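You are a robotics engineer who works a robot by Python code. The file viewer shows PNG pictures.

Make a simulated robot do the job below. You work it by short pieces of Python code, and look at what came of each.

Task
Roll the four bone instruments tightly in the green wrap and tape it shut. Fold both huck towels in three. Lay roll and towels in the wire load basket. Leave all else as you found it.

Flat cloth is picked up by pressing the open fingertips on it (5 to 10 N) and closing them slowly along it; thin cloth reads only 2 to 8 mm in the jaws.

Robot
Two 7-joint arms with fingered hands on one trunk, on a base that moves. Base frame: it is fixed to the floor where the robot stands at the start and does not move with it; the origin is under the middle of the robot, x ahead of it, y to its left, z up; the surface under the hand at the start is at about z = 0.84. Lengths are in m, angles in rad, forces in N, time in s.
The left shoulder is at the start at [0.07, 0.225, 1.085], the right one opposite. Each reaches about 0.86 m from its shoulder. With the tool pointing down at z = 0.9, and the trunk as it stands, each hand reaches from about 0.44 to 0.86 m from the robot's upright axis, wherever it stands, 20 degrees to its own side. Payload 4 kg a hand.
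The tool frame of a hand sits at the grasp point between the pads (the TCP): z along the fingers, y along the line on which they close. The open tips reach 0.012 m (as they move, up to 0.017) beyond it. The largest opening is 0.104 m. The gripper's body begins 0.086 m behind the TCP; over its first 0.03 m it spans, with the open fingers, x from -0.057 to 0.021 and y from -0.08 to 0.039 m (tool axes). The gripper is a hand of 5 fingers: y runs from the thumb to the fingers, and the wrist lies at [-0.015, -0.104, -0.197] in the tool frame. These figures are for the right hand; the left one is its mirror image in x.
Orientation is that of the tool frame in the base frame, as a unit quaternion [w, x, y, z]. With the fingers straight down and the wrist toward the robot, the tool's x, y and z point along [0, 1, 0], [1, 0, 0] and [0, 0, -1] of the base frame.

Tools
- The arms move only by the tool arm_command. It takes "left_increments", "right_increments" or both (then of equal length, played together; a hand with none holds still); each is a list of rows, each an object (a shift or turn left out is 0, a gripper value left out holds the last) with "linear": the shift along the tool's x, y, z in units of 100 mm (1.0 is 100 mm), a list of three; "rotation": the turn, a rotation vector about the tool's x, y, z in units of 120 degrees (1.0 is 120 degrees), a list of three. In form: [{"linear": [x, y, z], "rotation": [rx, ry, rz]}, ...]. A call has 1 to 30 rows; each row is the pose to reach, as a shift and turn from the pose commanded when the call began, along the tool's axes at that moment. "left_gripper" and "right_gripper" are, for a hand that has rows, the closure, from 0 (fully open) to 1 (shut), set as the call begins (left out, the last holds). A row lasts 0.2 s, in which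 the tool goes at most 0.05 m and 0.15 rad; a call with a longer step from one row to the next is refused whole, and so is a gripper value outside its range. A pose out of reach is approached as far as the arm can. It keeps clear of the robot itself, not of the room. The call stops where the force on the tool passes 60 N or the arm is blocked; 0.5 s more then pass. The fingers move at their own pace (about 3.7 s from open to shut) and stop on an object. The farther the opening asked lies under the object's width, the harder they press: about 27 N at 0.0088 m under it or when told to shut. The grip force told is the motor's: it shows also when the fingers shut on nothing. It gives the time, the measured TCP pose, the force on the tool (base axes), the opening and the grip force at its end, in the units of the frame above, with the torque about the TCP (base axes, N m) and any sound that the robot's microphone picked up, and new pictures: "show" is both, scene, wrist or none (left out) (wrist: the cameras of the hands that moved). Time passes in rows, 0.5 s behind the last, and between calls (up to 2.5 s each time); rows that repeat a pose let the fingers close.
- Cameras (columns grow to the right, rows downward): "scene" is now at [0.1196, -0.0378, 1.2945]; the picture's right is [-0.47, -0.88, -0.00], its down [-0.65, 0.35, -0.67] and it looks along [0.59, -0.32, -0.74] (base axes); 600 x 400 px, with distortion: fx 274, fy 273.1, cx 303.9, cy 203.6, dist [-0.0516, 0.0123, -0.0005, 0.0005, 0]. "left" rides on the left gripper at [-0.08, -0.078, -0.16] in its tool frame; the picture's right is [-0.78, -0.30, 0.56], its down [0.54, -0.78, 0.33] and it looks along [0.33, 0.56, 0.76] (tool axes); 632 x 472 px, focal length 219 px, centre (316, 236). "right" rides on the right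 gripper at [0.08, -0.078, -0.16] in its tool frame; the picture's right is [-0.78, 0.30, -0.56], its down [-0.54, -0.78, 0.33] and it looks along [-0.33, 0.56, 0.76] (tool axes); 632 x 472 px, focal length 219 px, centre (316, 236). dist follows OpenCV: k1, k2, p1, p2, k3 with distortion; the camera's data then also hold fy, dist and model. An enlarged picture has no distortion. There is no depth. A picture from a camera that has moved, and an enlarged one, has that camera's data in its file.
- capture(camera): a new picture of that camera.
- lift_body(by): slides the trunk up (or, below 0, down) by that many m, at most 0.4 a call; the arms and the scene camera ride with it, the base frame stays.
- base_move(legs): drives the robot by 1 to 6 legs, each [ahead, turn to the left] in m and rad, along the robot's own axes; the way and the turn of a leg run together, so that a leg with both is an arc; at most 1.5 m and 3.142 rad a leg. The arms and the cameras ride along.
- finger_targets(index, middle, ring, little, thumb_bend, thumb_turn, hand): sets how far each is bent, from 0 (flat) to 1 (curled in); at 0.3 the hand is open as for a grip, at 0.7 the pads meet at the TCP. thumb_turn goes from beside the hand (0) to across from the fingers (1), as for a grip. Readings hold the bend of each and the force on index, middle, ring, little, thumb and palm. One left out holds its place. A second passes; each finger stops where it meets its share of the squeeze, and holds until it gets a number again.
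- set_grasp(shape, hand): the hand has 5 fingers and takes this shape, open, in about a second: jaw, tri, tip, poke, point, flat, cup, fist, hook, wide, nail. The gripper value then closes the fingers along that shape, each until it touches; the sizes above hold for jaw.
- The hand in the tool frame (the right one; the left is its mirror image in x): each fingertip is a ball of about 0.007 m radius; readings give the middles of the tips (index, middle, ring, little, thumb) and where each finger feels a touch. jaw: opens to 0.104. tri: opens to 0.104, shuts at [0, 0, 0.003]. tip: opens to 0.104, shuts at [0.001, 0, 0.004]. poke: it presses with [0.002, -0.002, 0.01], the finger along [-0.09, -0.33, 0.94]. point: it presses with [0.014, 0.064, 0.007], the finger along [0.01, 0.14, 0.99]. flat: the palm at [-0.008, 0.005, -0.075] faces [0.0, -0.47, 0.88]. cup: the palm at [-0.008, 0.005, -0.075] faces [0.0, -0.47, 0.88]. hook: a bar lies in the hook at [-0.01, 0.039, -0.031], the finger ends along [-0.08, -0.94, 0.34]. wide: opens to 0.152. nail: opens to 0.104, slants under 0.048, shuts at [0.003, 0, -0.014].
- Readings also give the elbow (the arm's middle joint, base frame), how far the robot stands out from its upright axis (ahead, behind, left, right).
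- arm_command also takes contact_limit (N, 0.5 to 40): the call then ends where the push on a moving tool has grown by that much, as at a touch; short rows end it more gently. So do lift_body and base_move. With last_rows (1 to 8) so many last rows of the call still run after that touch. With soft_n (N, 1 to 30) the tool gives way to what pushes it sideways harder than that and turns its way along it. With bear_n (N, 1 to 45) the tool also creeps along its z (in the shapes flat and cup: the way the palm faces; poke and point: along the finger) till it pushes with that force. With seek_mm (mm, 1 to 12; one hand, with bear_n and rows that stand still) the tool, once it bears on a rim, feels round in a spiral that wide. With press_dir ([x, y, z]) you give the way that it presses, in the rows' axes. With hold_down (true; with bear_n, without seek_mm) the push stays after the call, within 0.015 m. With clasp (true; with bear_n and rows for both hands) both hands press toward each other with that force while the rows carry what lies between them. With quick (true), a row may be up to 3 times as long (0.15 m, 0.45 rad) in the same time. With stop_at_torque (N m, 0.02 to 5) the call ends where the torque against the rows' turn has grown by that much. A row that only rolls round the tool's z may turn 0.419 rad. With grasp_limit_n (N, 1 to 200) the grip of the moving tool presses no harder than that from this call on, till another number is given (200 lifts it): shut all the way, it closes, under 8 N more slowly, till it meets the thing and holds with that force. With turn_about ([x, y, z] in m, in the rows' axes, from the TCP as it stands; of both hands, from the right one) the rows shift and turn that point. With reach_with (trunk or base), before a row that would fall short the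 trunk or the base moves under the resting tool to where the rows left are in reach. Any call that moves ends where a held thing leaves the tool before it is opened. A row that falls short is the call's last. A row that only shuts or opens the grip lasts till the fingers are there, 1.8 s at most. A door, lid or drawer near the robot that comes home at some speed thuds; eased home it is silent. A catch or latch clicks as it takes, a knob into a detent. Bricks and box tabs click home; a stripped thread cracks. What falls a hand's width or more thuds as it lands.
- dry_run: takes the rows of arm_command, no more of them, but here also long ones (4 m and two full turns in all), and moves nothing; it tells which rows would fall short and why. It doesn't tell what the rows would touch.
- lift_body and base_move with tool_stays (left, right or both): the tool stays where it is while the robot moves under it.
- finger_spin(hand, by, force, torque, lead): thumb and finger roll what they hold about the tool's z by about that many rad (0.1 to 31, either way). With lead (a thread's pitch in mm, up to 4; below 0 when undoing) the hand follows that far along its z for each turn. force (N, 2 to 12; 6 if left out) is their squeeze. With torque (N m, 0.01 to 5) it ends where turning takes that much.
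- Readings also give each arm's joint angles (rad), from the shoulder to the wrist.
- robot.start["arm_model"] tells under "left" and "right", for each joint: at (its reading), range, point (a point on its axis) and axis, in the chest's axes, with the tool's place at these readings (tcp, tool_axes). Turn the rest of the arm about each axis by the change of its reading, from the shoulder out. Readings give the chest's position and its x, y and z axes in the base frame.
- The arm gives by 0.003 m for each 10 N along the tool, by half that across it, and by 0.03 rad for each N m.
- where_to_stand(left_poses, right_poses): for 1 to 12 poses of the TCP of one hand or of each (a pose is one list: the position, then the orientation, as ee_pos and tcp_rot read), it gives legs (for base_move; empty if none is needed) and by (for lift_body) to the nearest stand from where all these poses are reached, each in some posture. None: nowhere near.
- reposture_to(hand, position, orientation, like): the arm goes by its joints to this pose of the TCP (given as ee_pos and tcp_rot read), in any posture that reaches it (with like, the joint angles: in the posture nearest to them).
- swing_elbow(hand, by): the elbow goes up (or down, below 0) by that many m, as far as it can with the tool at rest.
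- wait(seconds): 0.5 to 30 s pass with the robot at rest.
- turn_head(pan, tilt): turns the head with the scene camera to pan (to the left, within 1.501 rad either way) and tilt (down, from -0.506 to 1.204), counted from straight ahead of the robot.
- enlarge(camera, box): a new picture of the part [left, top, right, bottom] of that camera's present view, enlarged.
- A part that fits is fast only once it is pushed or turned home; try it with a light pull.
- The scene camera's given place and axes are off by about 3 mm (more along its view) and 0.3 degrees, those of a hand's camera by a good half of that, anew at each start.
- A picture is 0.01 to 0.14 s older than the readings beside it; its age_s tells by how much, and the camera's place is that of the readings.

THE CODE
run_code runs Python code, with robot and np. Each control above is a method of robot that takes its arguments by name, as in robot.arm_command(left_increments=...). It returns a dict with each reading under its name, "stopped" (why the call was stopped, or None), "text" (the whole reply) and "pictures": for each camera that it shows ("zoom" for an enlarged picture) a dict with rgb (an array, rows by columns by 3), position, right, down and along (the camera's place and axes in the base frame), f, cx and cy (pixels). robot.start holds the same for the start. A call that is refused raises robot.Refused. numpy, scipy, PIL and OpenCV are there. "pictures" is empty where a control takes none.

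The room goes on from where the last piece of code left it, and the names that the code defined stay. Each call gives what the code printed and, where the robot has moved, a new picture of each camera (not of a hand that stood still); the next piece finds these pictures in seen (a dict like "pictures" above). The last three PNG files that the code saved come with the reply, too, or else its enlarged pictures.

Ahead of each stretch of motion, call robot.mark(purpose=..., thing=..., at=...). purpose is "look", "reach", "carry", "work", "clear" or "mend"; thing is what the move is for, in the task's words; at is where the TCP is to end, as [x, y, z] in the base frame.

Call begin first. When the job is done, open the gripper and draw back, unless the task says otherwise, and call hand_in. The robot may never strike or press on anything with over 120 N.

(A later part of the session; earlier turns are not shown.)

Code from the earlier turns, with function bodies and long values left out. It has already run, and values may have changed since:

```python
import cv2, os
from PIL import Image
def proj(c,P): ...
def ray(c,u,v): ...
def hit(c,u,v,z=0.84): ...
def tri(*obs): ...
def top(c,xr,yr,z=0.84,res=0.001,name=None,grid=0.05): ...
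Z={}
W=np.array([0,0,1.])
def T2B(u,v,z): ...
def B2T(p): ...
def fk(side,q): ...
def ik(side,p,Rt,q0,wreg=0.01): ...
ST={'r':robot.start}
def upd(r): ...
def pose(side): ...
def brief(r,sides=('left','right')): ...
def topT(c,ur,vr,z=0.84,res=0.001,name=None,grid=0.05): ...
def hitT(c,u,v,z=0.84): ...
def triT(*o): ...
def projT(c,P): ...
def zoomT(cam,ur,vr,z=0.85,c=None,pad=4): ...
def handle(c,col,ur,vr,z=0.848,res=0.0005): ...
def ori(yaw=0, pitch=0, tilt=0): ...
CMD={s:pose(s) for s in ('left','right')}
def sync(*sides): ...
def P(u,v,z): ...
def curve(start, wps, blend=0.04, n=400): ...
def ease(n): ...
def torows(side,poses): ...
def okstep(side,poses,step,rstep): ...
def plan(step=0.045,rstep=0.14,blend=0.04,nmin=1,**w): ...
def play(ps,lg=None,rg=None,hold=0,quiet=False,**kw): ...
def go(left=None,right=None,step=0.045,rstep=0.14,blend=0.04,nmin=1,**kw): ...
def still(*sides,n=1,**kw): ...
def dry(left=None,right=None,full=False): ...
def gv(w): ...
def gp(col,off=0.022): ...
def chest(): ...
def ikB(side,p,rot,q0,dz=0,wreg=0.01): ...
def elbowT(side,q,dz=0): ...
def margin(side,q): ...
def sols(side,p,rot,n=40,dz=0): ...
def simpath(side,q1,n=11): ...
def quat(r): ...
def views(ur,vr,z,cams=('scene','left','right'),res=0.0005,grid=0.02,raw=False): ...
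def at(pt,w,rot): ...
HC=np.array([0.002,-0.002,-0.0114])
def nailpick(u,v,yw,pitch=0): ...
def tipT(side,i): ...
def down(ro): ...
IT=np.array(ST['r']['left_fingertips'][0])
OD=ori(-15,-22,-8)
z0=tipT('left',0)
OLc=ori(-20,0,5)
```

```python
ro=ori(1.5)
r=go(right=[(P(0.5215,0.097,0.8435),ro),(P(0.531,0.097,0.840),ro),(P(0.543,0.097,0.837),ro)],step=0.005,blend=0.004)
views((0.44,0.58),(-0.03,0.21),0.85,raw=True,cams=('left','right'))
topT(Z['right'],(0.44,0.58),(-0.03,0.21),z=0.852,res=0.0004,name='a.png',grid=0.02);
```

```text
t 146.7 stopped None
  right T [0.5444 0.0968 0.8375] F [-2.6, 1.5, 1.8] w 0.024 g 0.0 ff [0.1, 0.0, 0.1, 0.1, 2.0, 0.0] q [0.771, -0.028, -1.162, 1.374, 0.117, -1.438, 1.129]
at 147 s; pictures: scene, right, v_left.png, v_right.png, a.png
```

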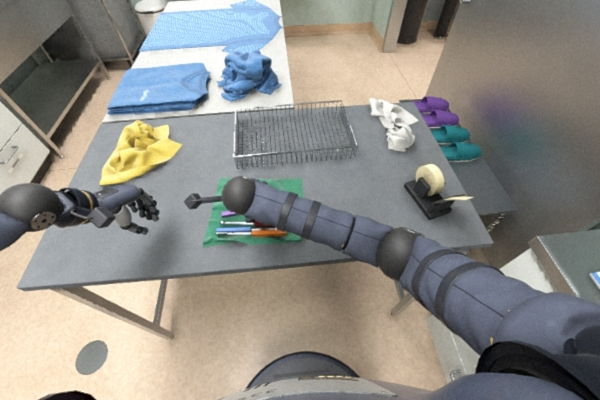

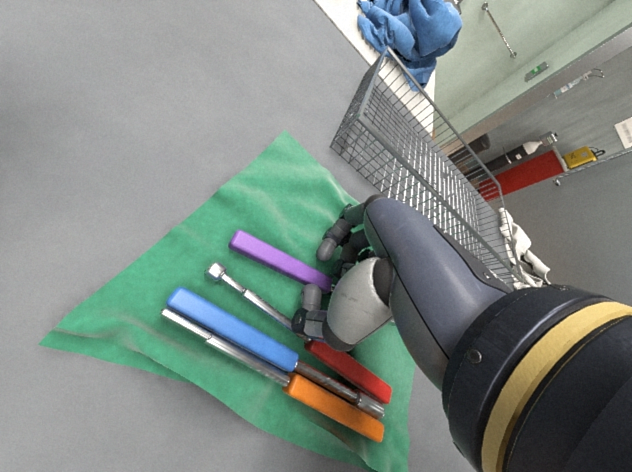

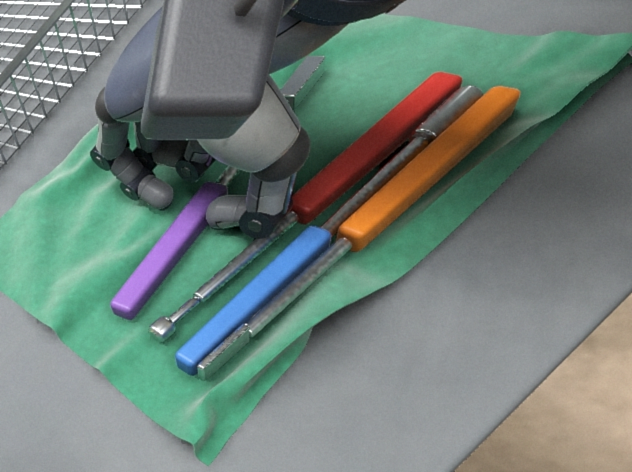

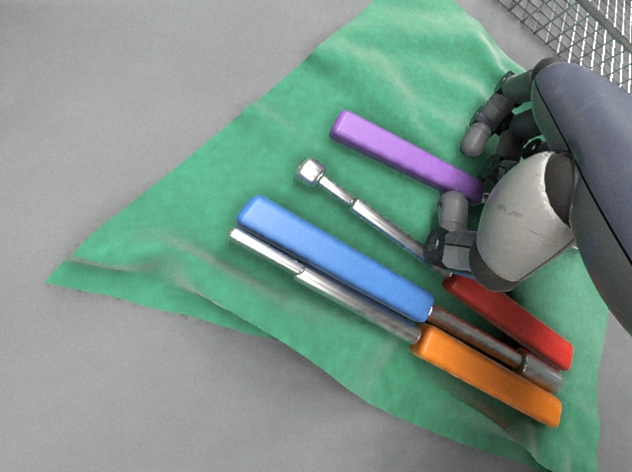

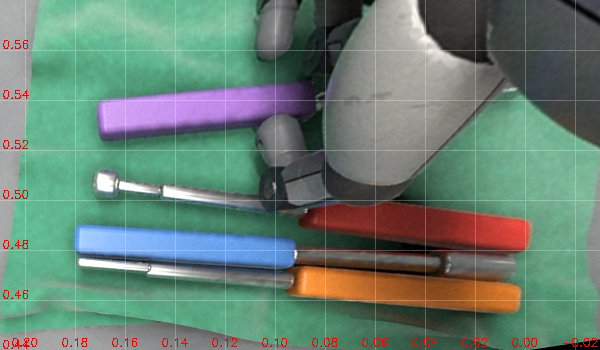

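```python
ro=ori(5)
r=go(right=[(P(0.5435,0.097,0.8368),ro)],step=0.005,quiet=True)
r=still('right',n=1,rg=1.0,grasp_limit_n=8); print(r['right_fingertips'][0],r['right_fingertips'][4],r.get('right_touch'))
robot.mark(purpose='carry',thing='purple bone instrument',at=list(P(0.481,0.104,0.849)))
r=go(right=[(P(0.5435,0.097,0.857),ro)],step=0.008,quiet=True)
r=go(right=[(P(0.535,0.098,0.872),ro),at(HC,P(0.483,0.105,0.878),ori(-3.5))],step=0.015,blend=0.015,show='wrist')
views((0.44,0.56),(-0.03,0.21),0.86,raw=True,cams=('scene','left','right'))
```

```text
t 148.9 stopped None
  right T [0.5445 0.0976 0.8373] F [-2.8, -0.9, 1.9] w 0.0092 g 7.8 ff [7.3, 0.1, 0.1, 0.0, 7.0, 0.0] q [0.773, -0.01, -1.168, 1.388, 0.14, -1.403, 1.08]
[0.0036, 0.0111, -0.013] [0.0033, -0.014, -0.0149] [[0.0016, 0.006, -0.0095], None, None, None, [0.0019, -0.0075, -0.0127]]
t 151.6 stopped None
  right T [0.4861 0.1033 0.8663] F [-1.0, 0.8, -0.9] w 0.0088 g 7.7 ff [6.8, 0.1, 0.0, 0.0, 6.8, 0.0] q [0.768, -0.021, -1.246, 1.583, 0.101, -1.679, 1.302]
at 152 s; pictures: scene, right, v_scene.png, v_left.png, v_right.png
```

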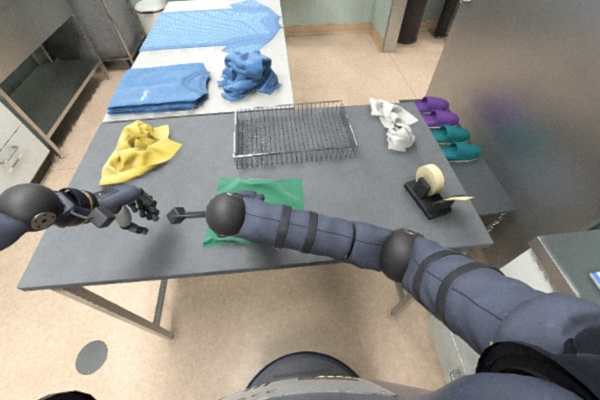

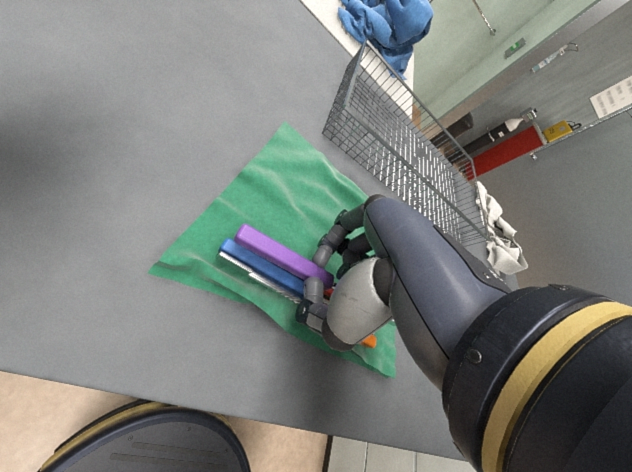

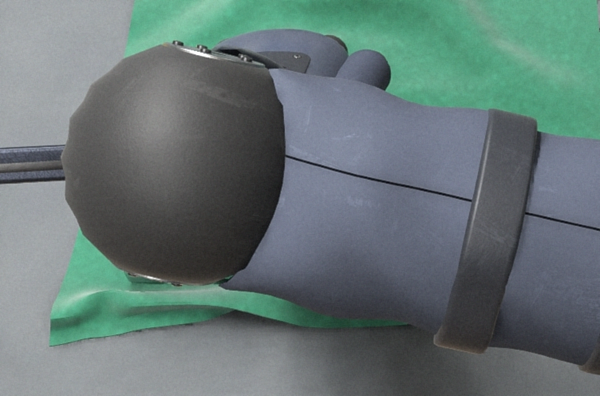

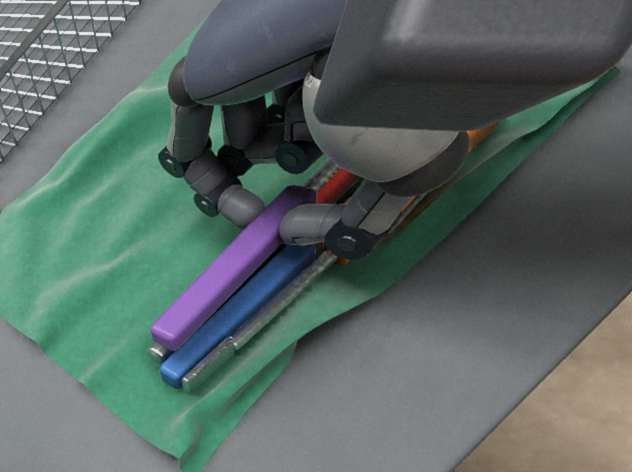

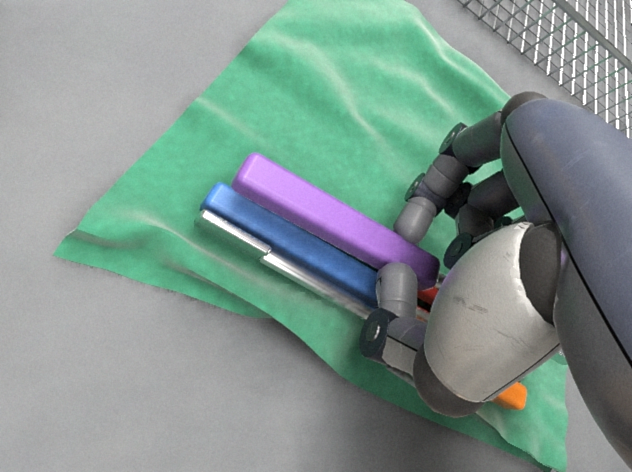

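```python
b,c=Z['left'],Z['right']
print('purple butt',triT((b,162,332),(c,249,165)),'blue butt',triT((b,171,367),(c,212,191)))
print('purple neck',triT((b,302,191),(c,428,262)),'red head',hitT(b,157,351,0.848))
p,ro=pose('right'); print('pinch centre',B2T(p+ro.apply([0.002,-0.0012,-0.0114])))
```

```text
purple butt (array([0.4876, 0.1744, 0.879 ]), array([0.0015, 0.0015])) blue butt (array([0.4802, 0.1798, 0.8623]), array([0.0012, 0.0012]))
purple neck (array([0.4771, 0.1057, 0.8967]), array([0.0028, 0.0028])) red head [0.4967 0.1701 0.848 ]
pinch centre [0.4851 0.1054 0.8777]
at 152 s; pictures: none, as the robot has not moved
```

```python
sync('right'); ro=ori(-4.8)
r=go(right=[(P(0.4808,0.1035,0.858),ro),(P(0.4808,0.1035,0.8503),ro)],step=0.005,blend=0.004)
robot.mark(purpose='clear',thing='purple bone instrument',at=list(P(0.46,0.02,0.91)))
r=still('right',n=1,rg=gv(0.03))
r=go(right=[(P(0.4808,0.1035,0.885),ro),(P(0.455,-0.03,0.915),ori(8,0,-5))],step=0.025,blend=0.012)
r=upd(robot.set_grasp(shape='jaw',hand='right')); sync('right')
views((0.42,0.56),(-0.05,0.22),0.85,raw=True)
```

```text
t 152.8 stopped None
  right T [0.4812 0.1035 0.8513] F [-0.5, -1.0, 2.6] w 0.0088 g 8.2 ff [7.3, 0.0, 0.0, 0.0, 7.5, 0.0] q [0.738, -0.023, -1.265, 1.567, 0.066, -1.663, 1.333]
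t 154.4 stopped None
  right T [0.481  0.1031 0.8508] F [-0.4, -1.0, 1.1] w 0.03 g 0.2 ff [0.0, 0.0, 0.0, 0.0, 0.0, 0.0] q [0.738, -0.023, -1.265, 1.567, 0.066, -1.663, 1.332]
t 156.7 stopped None
  right T [ 0.4548 -0.0301  0.9155] F [0.4, 1.8, -1.5] w 0.03 g 0.1 ff [0.0, 0.0, 0.0, 0.0, 0.0, 0.1] q [0.696, 0.468, -1.082, 2.133, 0.326, -1.592, 1.11]
at 158 s; pictures: scene, right, v_scene.png, v_left.png, v_right.png
```

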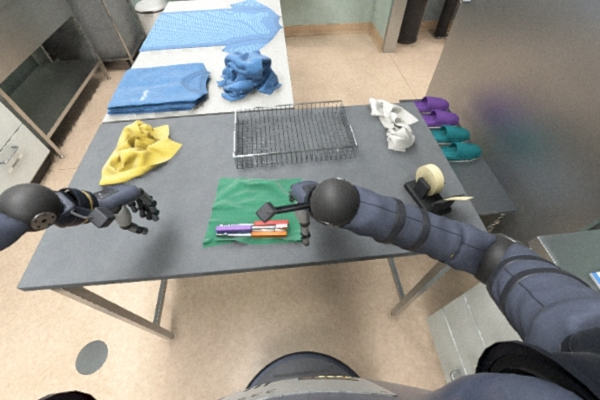

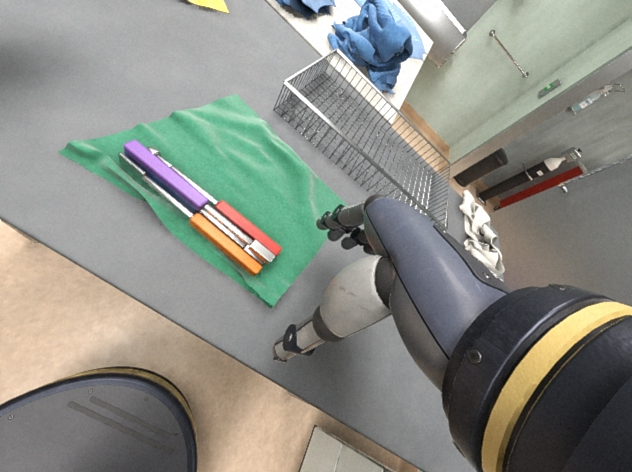

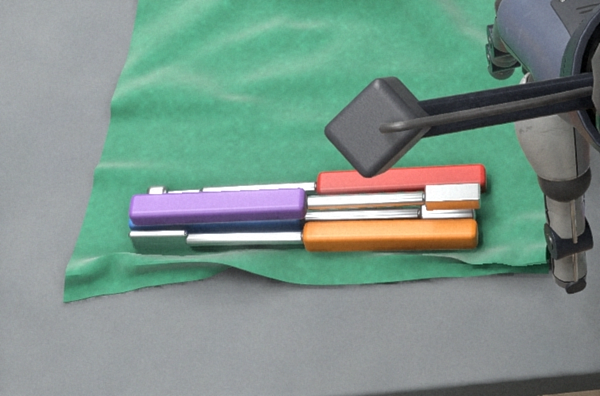

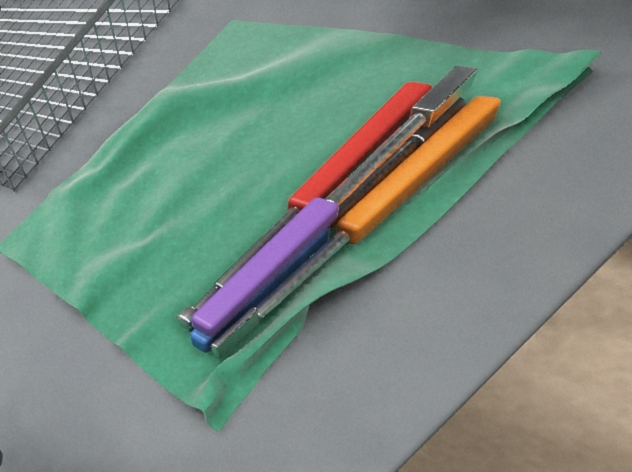

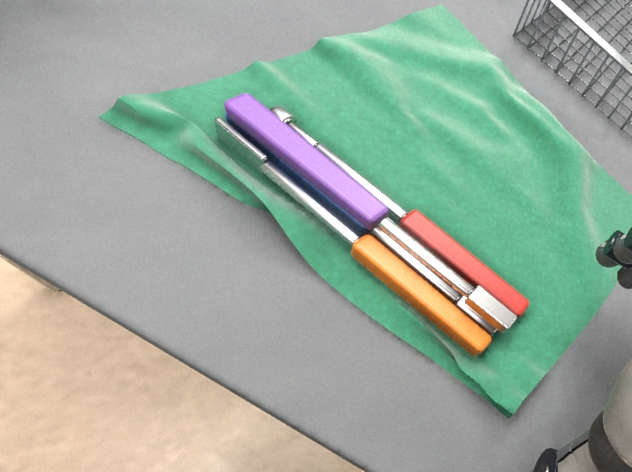

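```python
views((0.42,0.56),(-0.05,0.22),0.852,res=0.0004,cams=('right',)); os.rename('v_right.png','pre.png')
robot.mark(purpose='mend',thing='bone instruments: slide the bundle inward on the wrap',at=list(P(0.505,0.078,0.856)))
ro=ori(-5)
r=go(right=[(P(0.478,0.06,0.91),ro),(P(0.478,0.080,0.895),ro),(P(0.478,0.080,0.872),ro)],step=0.015,blend=0.015,rg=gv(0.05))
print([tipT('right',i).round(4) for i in range(5)])
views((0.42,0.56),(-0.05,0.22),0.852,raw=True,cams=('left','right'))
```

```text
t 160.3 stopped None
  right T [0.4775 0.0807 0.8715] F [-0.7, -0.6, 0.6] w 0.0496 g 0.0 ff [0.1, 0.0, 0.0, 0.0, 0.0, 0.0] q [0.756, 0.042, -1.243, 1.681, 0.11, -1.723, 1.318]
[array([0.5099, 0.0845, 0.8683]), array([0.5085, 0.0672, 0.8671]), array([0.5082, 0.0501, 0.8707]), array([0.5095, 0.0362, 0.8827]), array([0.4445, 0.0823, 0.869 ])]
at 160 s; pictures: scene, right, pre.png, v_left.png, v_right.png
```

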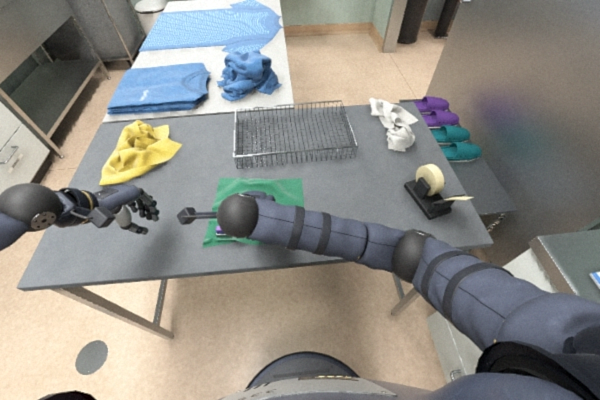

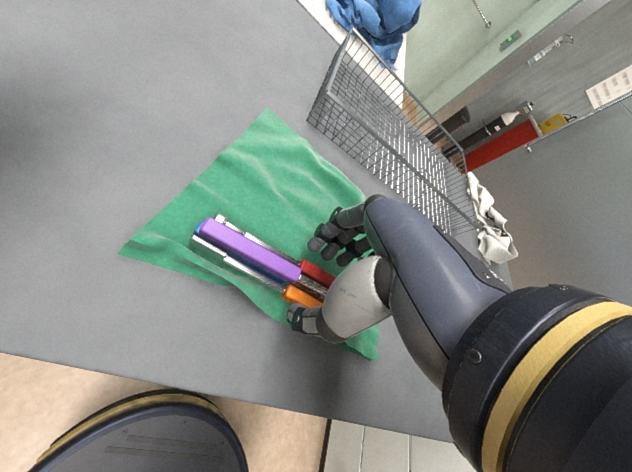

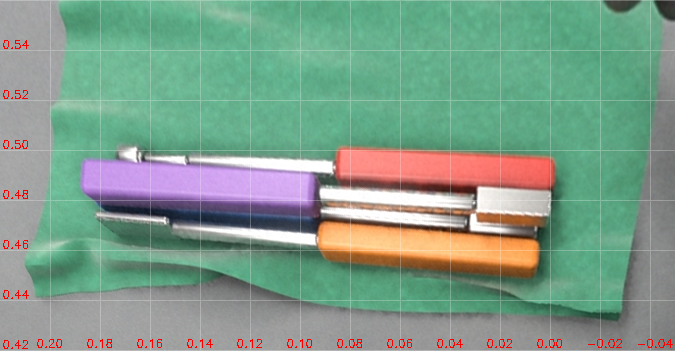

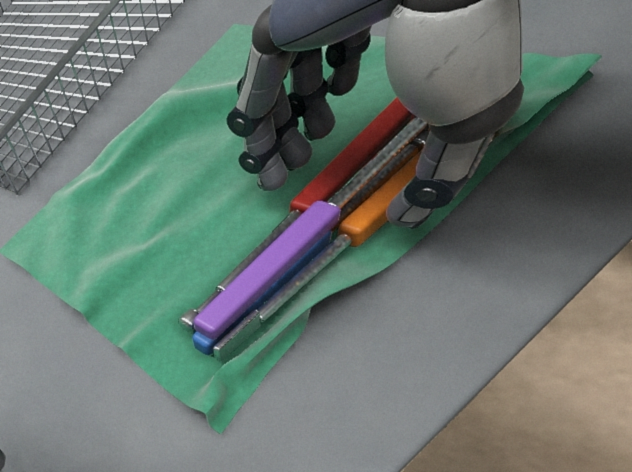

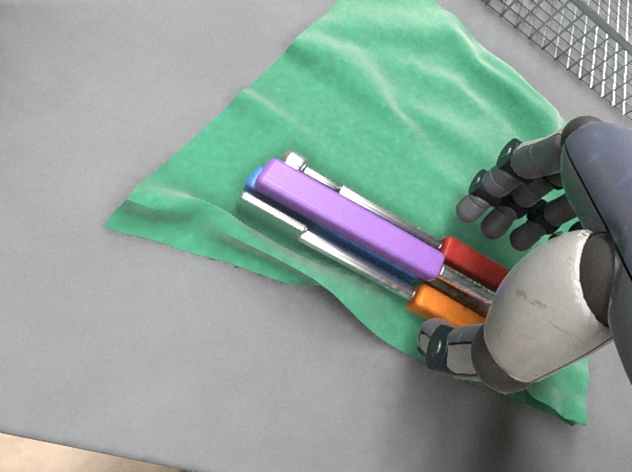

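```python
r=go(right=[(P(0.478,0.080,0.8555),ro)],step=0.008,quiet=True)
r=go(right=[(P(0.497,0.0785,0.8555),ro)],step=0.005,show='wrist')
views((0.42,0.68),(-0.07,0.23),0.85,res=0.0005,cams=('left','right'))
```

```text
t 162.8 stopped None
  right T [0.4968 0.0788 0.8554] F [-2.5, 0.3, -1.9] w 0.0504 g 0.0 ff [0.1, 0.0, 0.0, 0.1, 0.7, 0.1] q [0.756, 0.042, -1.232, 1.6, 0.108, -1.644, 1.299]
at 163 s; pictures: scene, right, v_left.png, v_right.png
```

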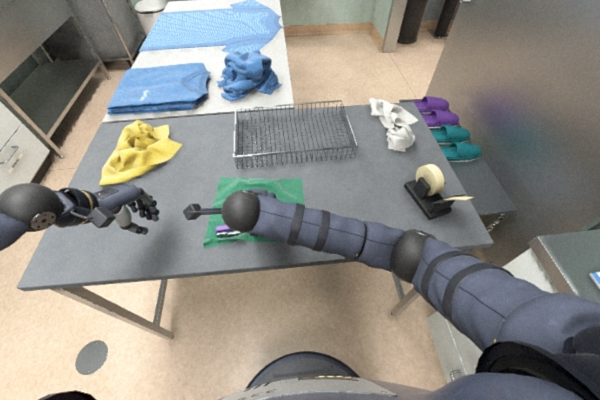

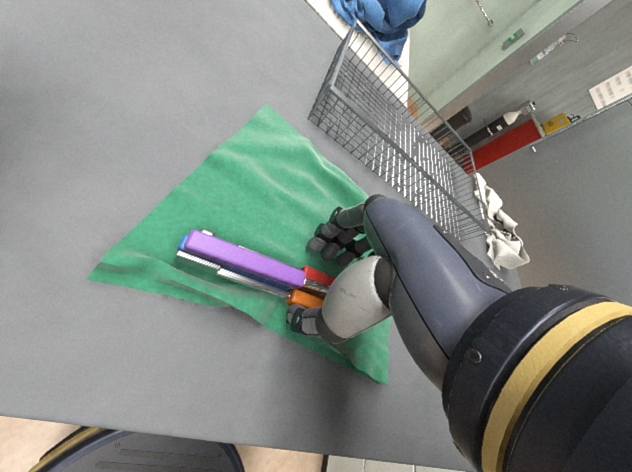

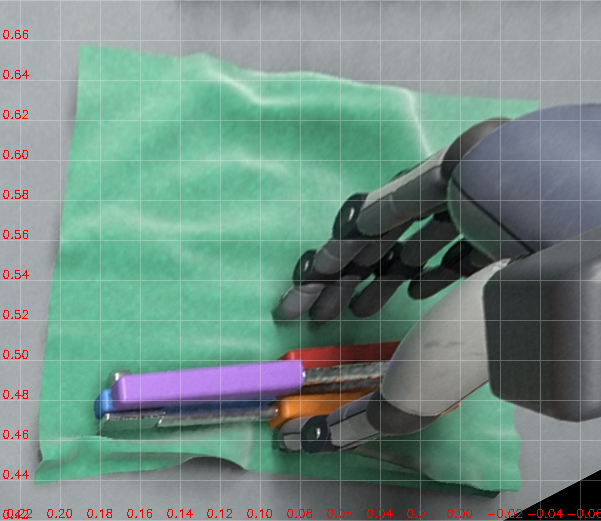

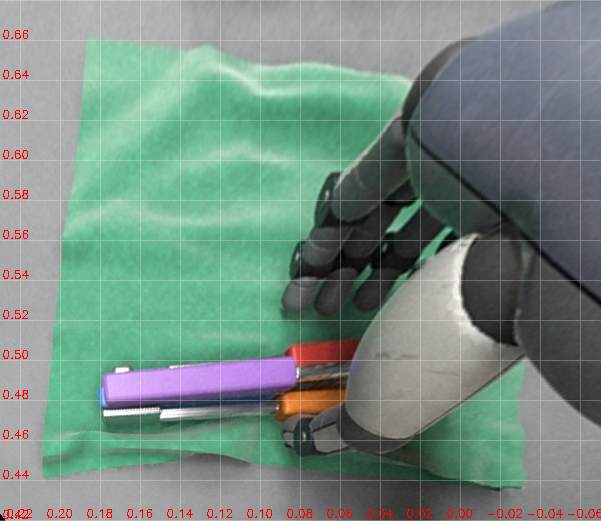

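```python
r=go(right=[(P(0.493,0.085,0.858),ro),(P(0.492,0.120,0.858),ro),(P(0.496,0.121,0.8545),ro),(P(0.520,0.119,0.8545),ro)],step=0.007,blend=0.004,show='wrist')
views((0.42,0.60),(-0.07,0.23),0.85,res=0.0005,cams=('left','right'))
Image.fromarray(Z['left']['rgb']).save('a.png')
```

```text
t 165.6 stopped None
  right T [0.5197 0.1194 0.8543] F [-2.7, 1.5, -1.9] w 0.0504 g 0.0 ff [0.0, 0.1, 0.0, 0.0, 0.5, 0.0] q [0.979, -0.049, -1.445, 1.393, 0.323, -1.538, 1.477]
at 166 s; pictures: scene, right, v_left.png, v_right.png, a.png
```

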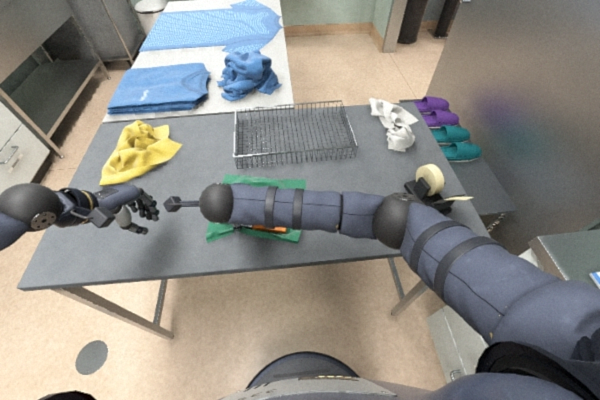

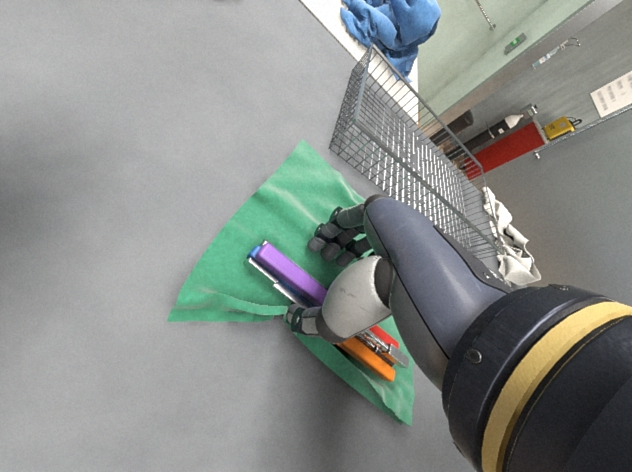

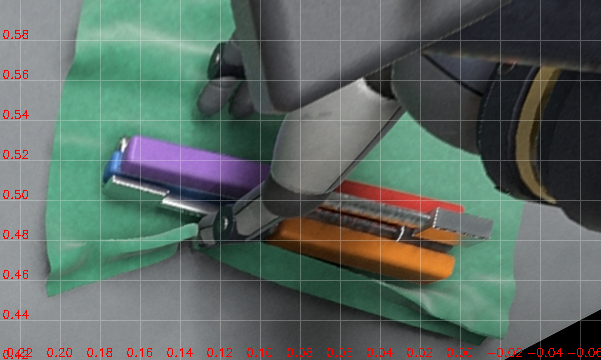

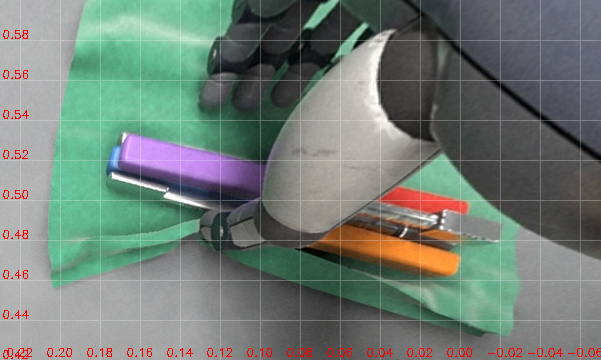

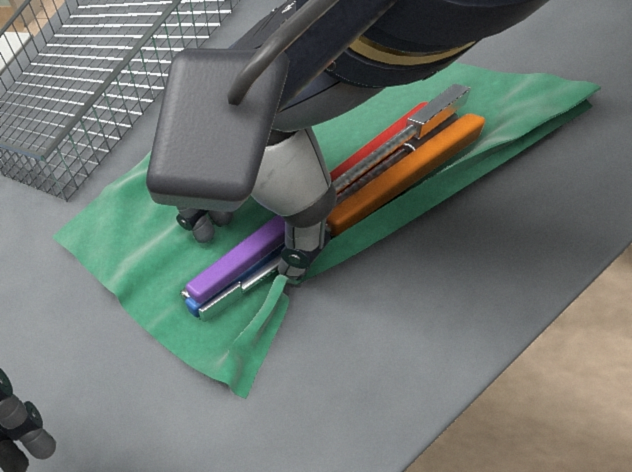

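```python
robot.mark(purpose='reach',thing='near edge of the green wrap',at=list(P(0.44,-0.02,0.89)))
r=go(right=[(P(0.514,0.119,0.857),ro),(P(0.510,0.119,0.895),ro),(P(0.44,-0.03,0.905),ori(2,0,-3))],left=[(P(0.47,0.31,0.93),OLc),(P(0.468,0.26,0.92),OLc),(P(0.465,0.215,0.905),OLc)],step=0.025,blend=0.01,rg=gv(0.05),show='wrist')
views((0.41,0.70),(-0.08,0.24),0.846,res=0.0005)
```

```text
t 168.2 stopped None
  left T [0.4657 0.2146 0.9036] F [-1.6, 0.8, 1.2] w 0.0188 g 0.0 ff [0.1, 0.1, 0.1, 0.0, 0.0, 0.1] q [1.004, 1.183, -1.398, 2.143, 0.794, -0.843, 0.845]
  right T [ 0.4404 -0.0301  0.9053] F [-1.9, 1.1, -1.1] w 0.0496 g 0.2 ff [0.0, 0.1, 0.0, 0.0, 0.1, 0.0] q [1.038, 0.511, -1.501, 2.145, 0.429, -1.585, 1.541]
at 168 s; pictures: scene, right, left, v_scene.png, v_left.png, v_right.png
```

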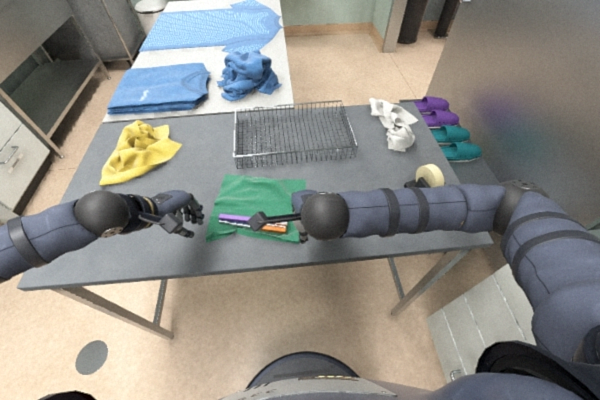

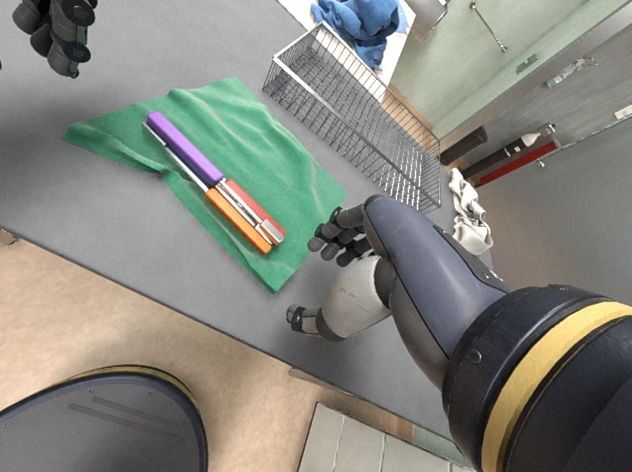

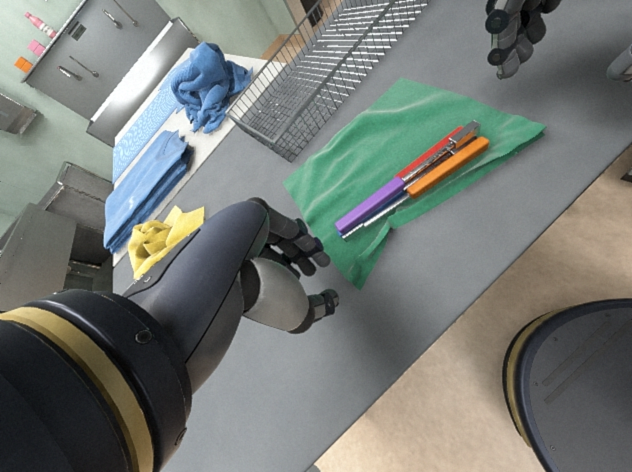

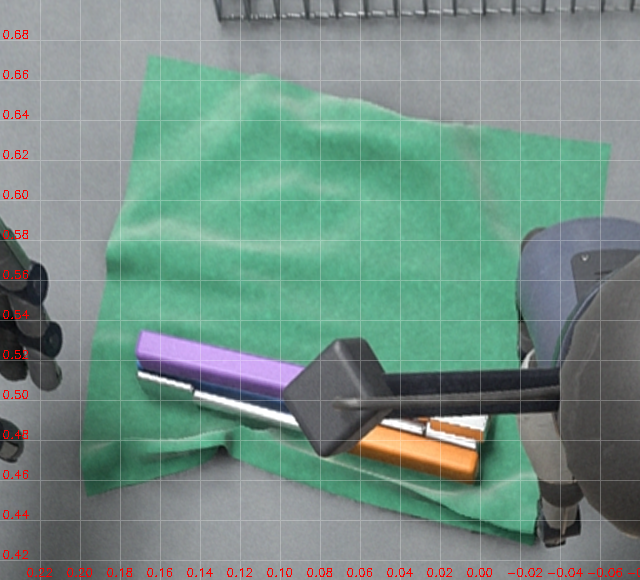

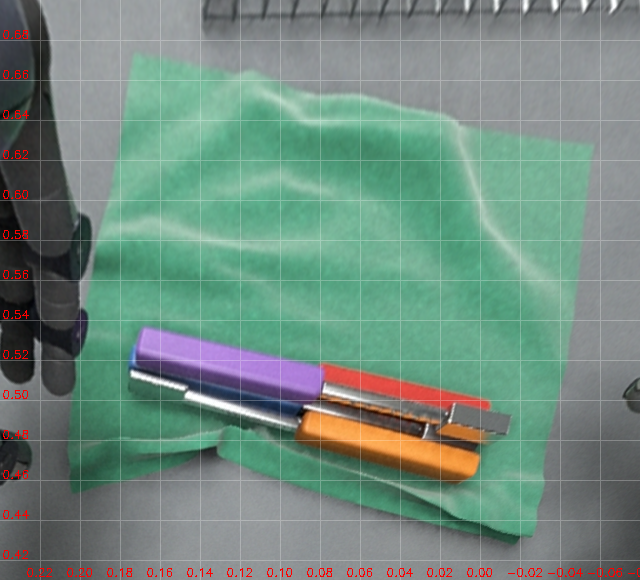

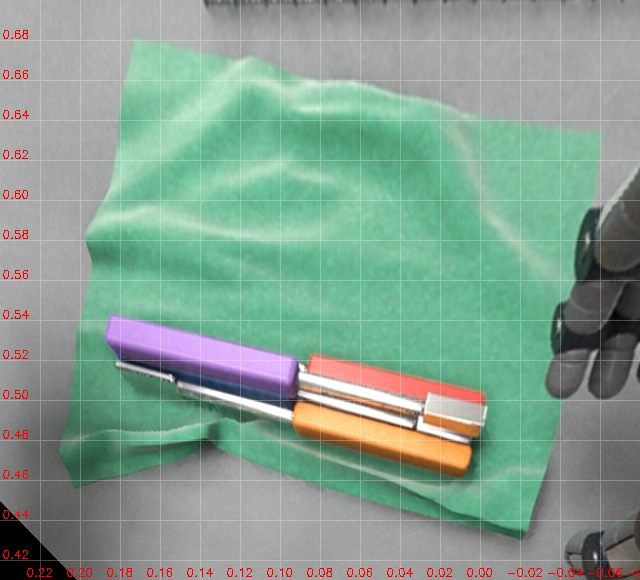

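```python
OLd=ori(-22,1,2); ORd=ori(-8,1,0)
robot.mark(purpose='reach',thing='near edge of the green wrap',at=list(P(0.469,0.191,0.853)))
r=go(left=[(P(0.469,0.191,0.885),OLd),(P(0.469,0.191,0.858),OLd)],right=[(P(0.4405,-0.013,0.885),ORd),(P(0.4405,-0.013,0.858),ORd)],step=0.008,blend=0.012,lg=gv(0.021),rg=gv(0.019),show='wrist')
print([tipT('left',i).round(4) for i in (0,1,4)],[tipT('right',i).round(4) for i in (0,1,4)])
views((0.41,0.54),(-0.05,0.22),0.85,raw=True)
```

```text
t 171.2 stopped None
  left T [0.4699 0.1907 0.8573] F [-2.8, 1.0, 1.5] w 0.0204 g 0.2 ff [0.1, 0.0, 0.0, 0.0, 0.1, 0.0] q [0.934, 1.066, -1.454, 2.077, 0.579, -0.831, 0.932]
  right T [ 0.4406 -0.0124  0.858 ] F [-1.2, 0.4, 0.1] w 0.0184 g 0.2 ff [0.0, 0.0, 0.0, 0.0, 0.0, 0.0] q [0.949, 0.363, -1.555, 1.986, 0.304, -1.705, 1.681]
[array([0.4831, 0.1789, 0.8541]), array([0.4906, 0.1936, 0.8532]), array([0.4523, 0.1979, 0.8539])] [array([ 0.4576, -0.0083,  0.8546]), array([ 0.4548, -0.0255,  0.8535]), array([ 0.4219, -0.01  ,  0.8545])]
at 171 s; pictures: scene, right, left, v_scene.png, v_left.png, v_right.png
```

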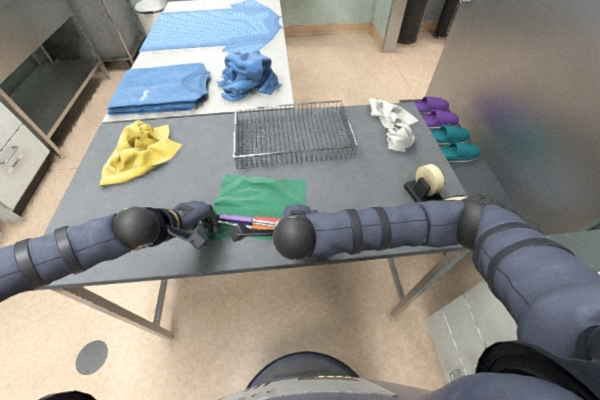

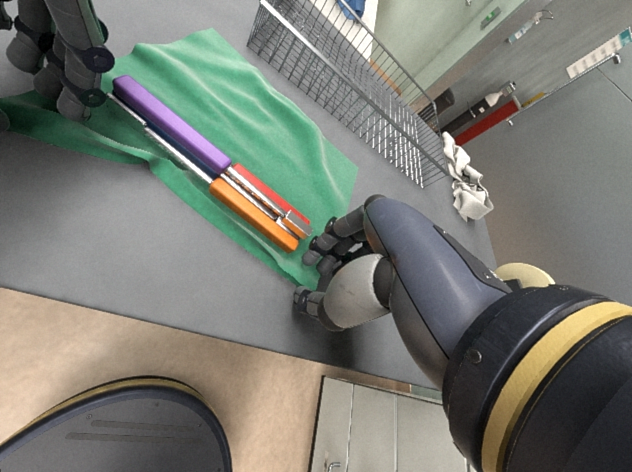

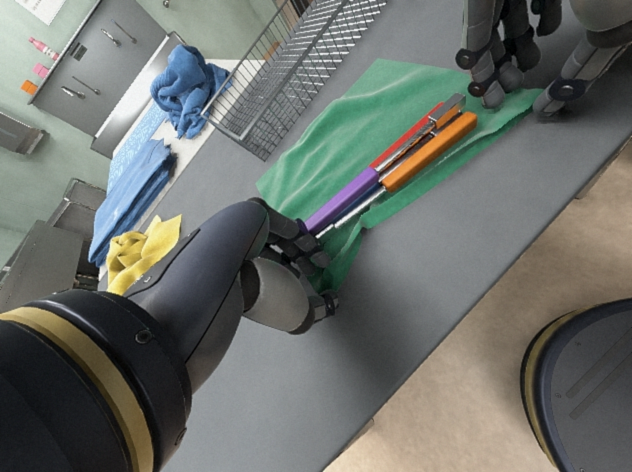

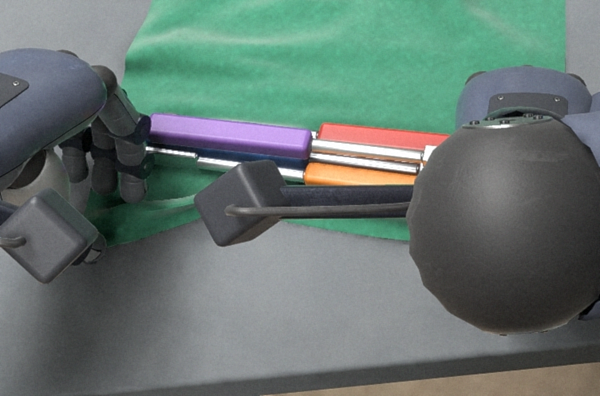

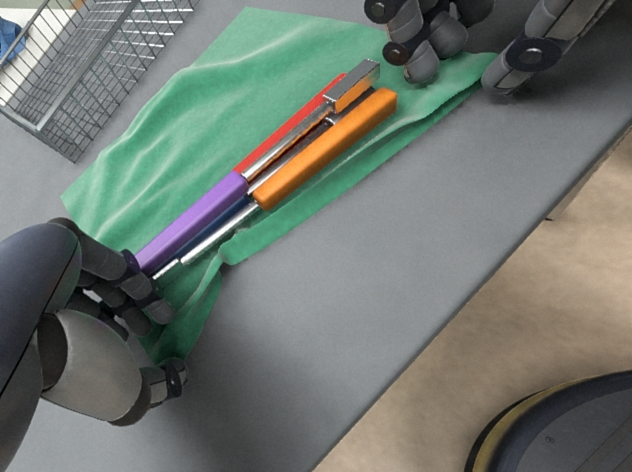

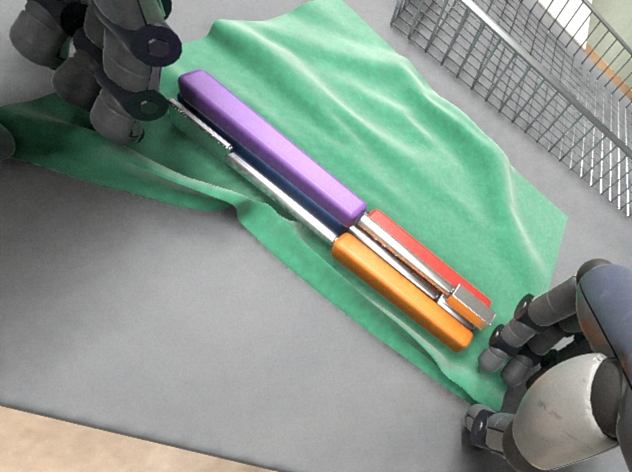

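```python
robot.mark(purpose='work',thing='green wrap: fold the flap over the instruments',at=list(P(0.52,0.18,0.88)))
r=still('left','right',n=5,bear_n=8,quiet=True)
r=still('left','right',n=6,bear_n=8,lg=1,rg=1,grasp_limit_n=7)
print(r['left_fingertips'],r['right_fingertips'])
r=go(left=[(P(0.474,0.192,0.868),OLd)],right=[(P(0.441,-0.014,0.868),ORd)],step=0.005,grasp_limit_n=15,show='wrist')
views((0.41,0.54),(-0.05,0.22),0.85,raw=True)
```

```text
t 175.4 stopped None
  left T [0.4693 0.1896 0.8533] F [-1.3, 2.2, 7.3] w 0.0 g 6.7 ff [0.0, 0.0, 0.0, 0.1, 0.1, 0.0] q [0.92, 1.059, -1.452, 2.066, 0.564, -0.822, 0.935]
  right T [ 0.4401 -0.012   0.8532] F [-3.0, 0.6, 8.6] w 0.0 g 7.3 ff [0.1, 0.0, 0.0, 0.0, 6.7, 0.0] q [0.941, 0.361, -1.56, 1.972, 0.291, -1.693, 1.679]
[[-0.0067, 0.0018, 0.0037], [0.011, 0.0009, 0.0036], [0.0275, 0.0003, -0.0005], [0.043, 0.0021, -0.0123], [0.0, -0.0048, 0.0035]] [[0.0055, 0.0044, 0.0041], [-0.0107, 0.0009, 0.0038], [-0.028, 0.0007, -0.0003], [-0.0429, 0.0023, -0.0125], [-0.0001, -0.0093, 0.0043]]
t 176.8 stopped None
  left T [0.4743 0.1928 0.8638] F [-3.7, 2.8, 1.2] w 0.0 g 15.2 ff [0.1, 0.0, 0.0, 0.0, 0.1, 0.1] q [0.951, 1.063, -1.445, 2.075, 0.609, -0.859, 0.906]
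  right T [ 0.4415 -0.0144  0.8631] F [-3.1, 0.1, -1.8] w 0.0 g 14.7 ff [0.0, 0.1, 0.0, 0.0, 0.0, 0.0] q [0.949, 0.363, -1.545, 1.995, 0.298, -1.726, 1.677]
at 179 s; pictures: scene, right, left, v_scene.png, v_left.png, v_right.png
```

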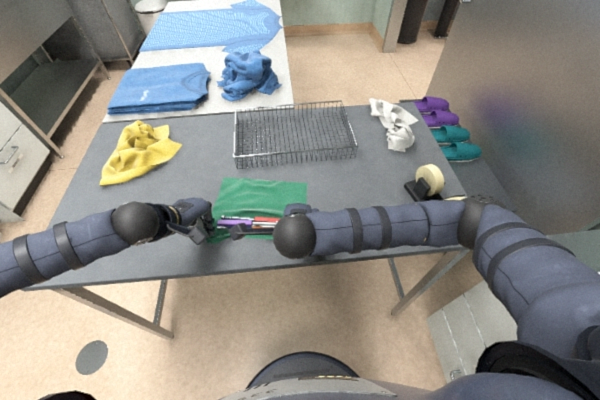

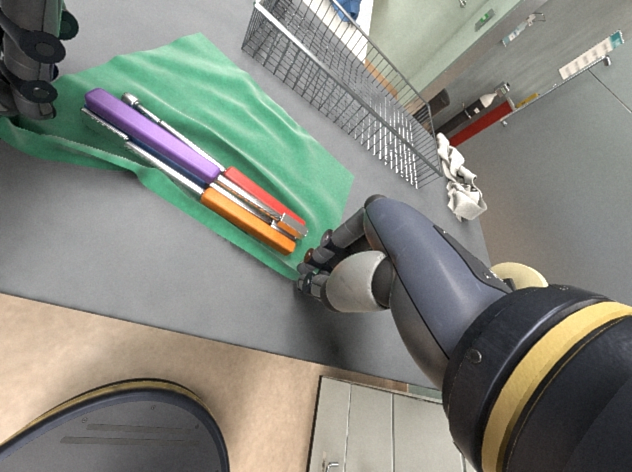

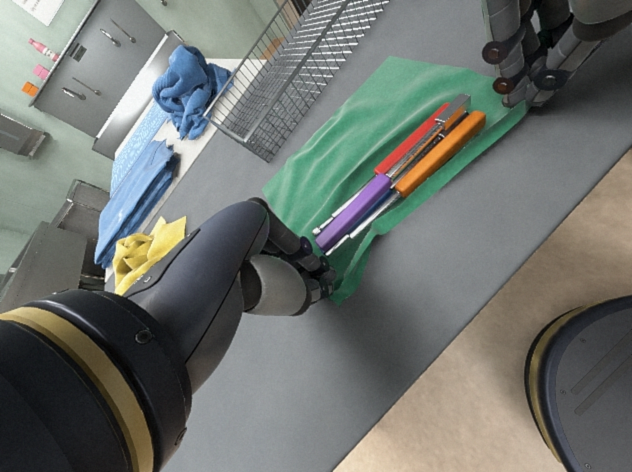

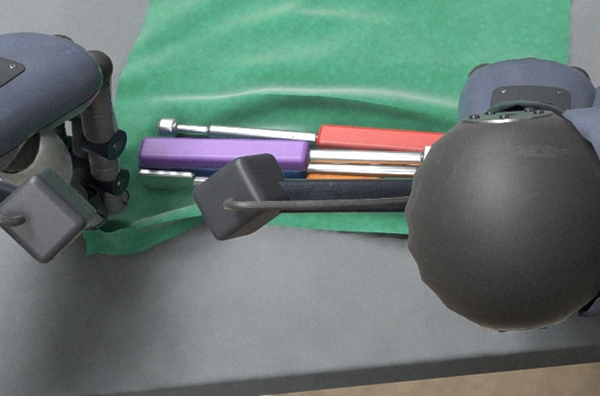

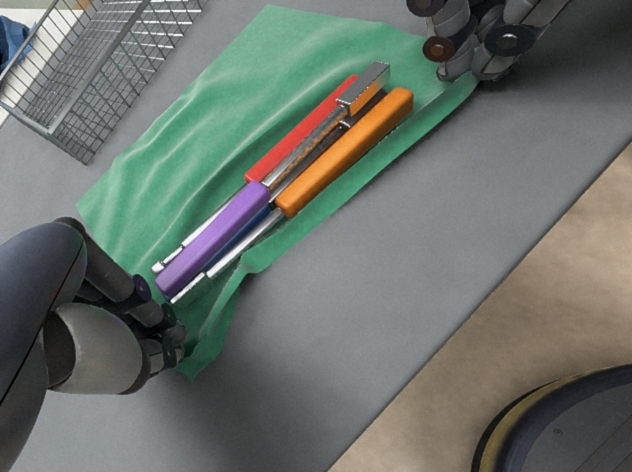

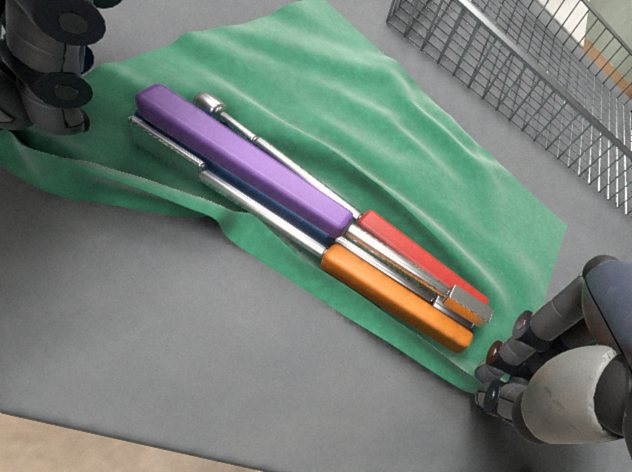

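```python
views((0.42,0.58),(-0.06,0.22),0.848,res=0.0004,cams=('right',)); os.rename('v_right.png','pre.png')
sync()
r=go(left=[(P(0.484,0.193,0.876),OLd),(P(0.499,0.192,0.880),OLd)],right=[(P(0.445,-0.016,0.874),ORd),(P(0.456,-0.018,0.879),ORd)],step=0.005,blend=0.008,show='wrist')
views((0.41,0.56),(-0.05,0.22),0.86,raw=True,cams=('left','right'))
```

```text
t 183.1 stopped None
  left T [0.4995 0.1917 0.8801] F [-0.8, -0.2, 1.2] w 0.0 g 3.4 ff [0.1, 0.1, 0.0, 0.0, 0.0, 0.0] q [1.002, 1.037, -1.424, 2.021, 0.698, -0.857, 0.843]
  right T [ 0.4566 -0.0181  0.8782] F [-3.0, 1.7, 0.1] w 0.0 g 14.8 ff [0.1, 0.1, 0.0, 0.0, 0.0, 0.1] q [0.979, 0.375, -1.506, 1.99, 0.339, -1.716, 1.634]
at 184 s; pictures: scene, right, left, pre.png, v_left.png, v_right.png
```

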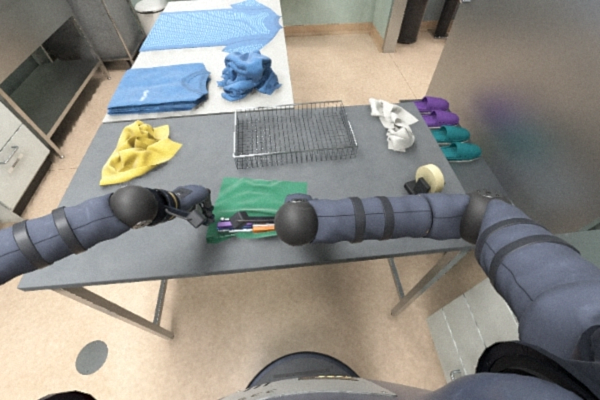

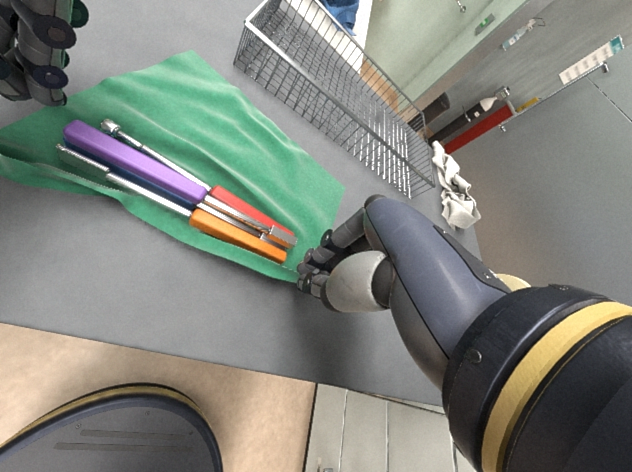

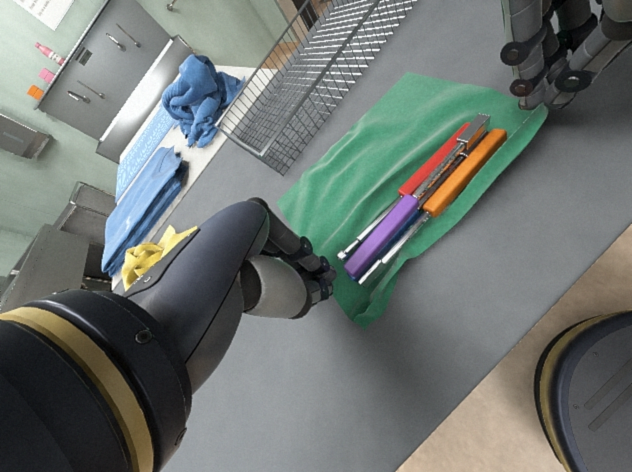

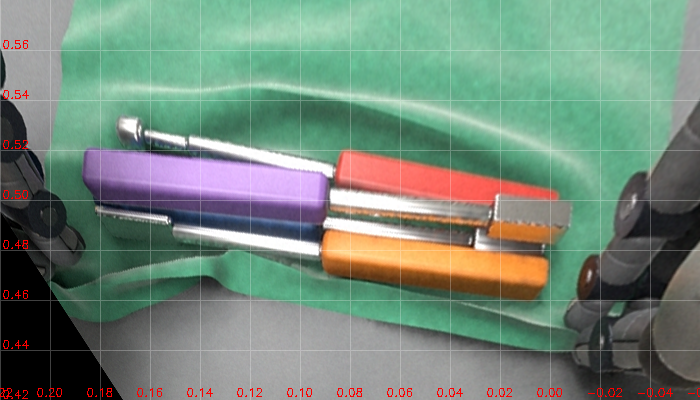

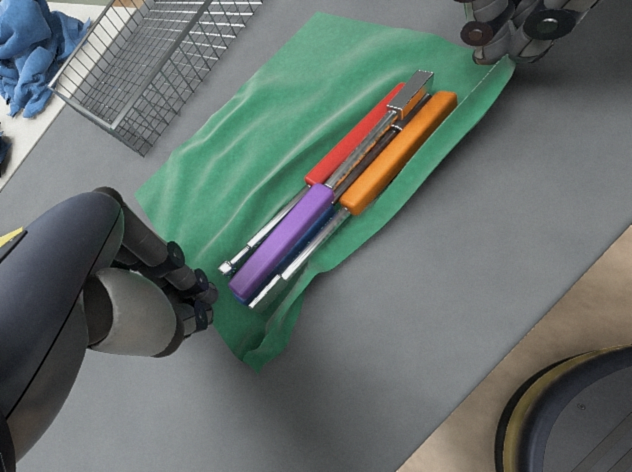

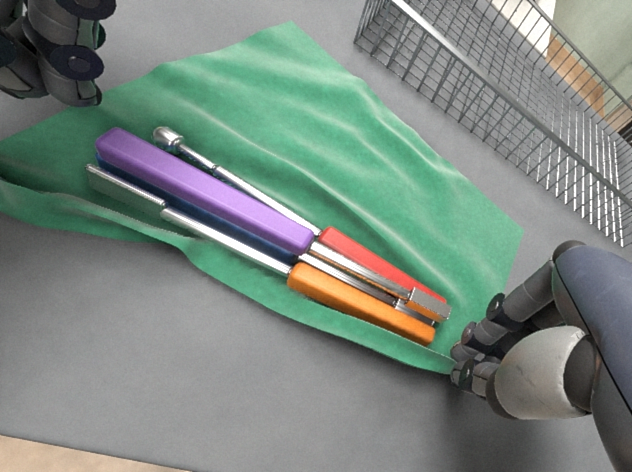

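```python
views((0.42,0.54),(0.12,0.23),0.848,raw=True)
a=[topT(Z[k],(0.42,0.54),(0.12,0.23),z=0.846,res=0.0003,grid=0.02) for k in ('scene','left','right')]
Image.fromarray(np.hstack(a)).save('v_scene.png')
```

```text
at 188 s; pictures: v_left.png, v_right.png, v_scene.png
```

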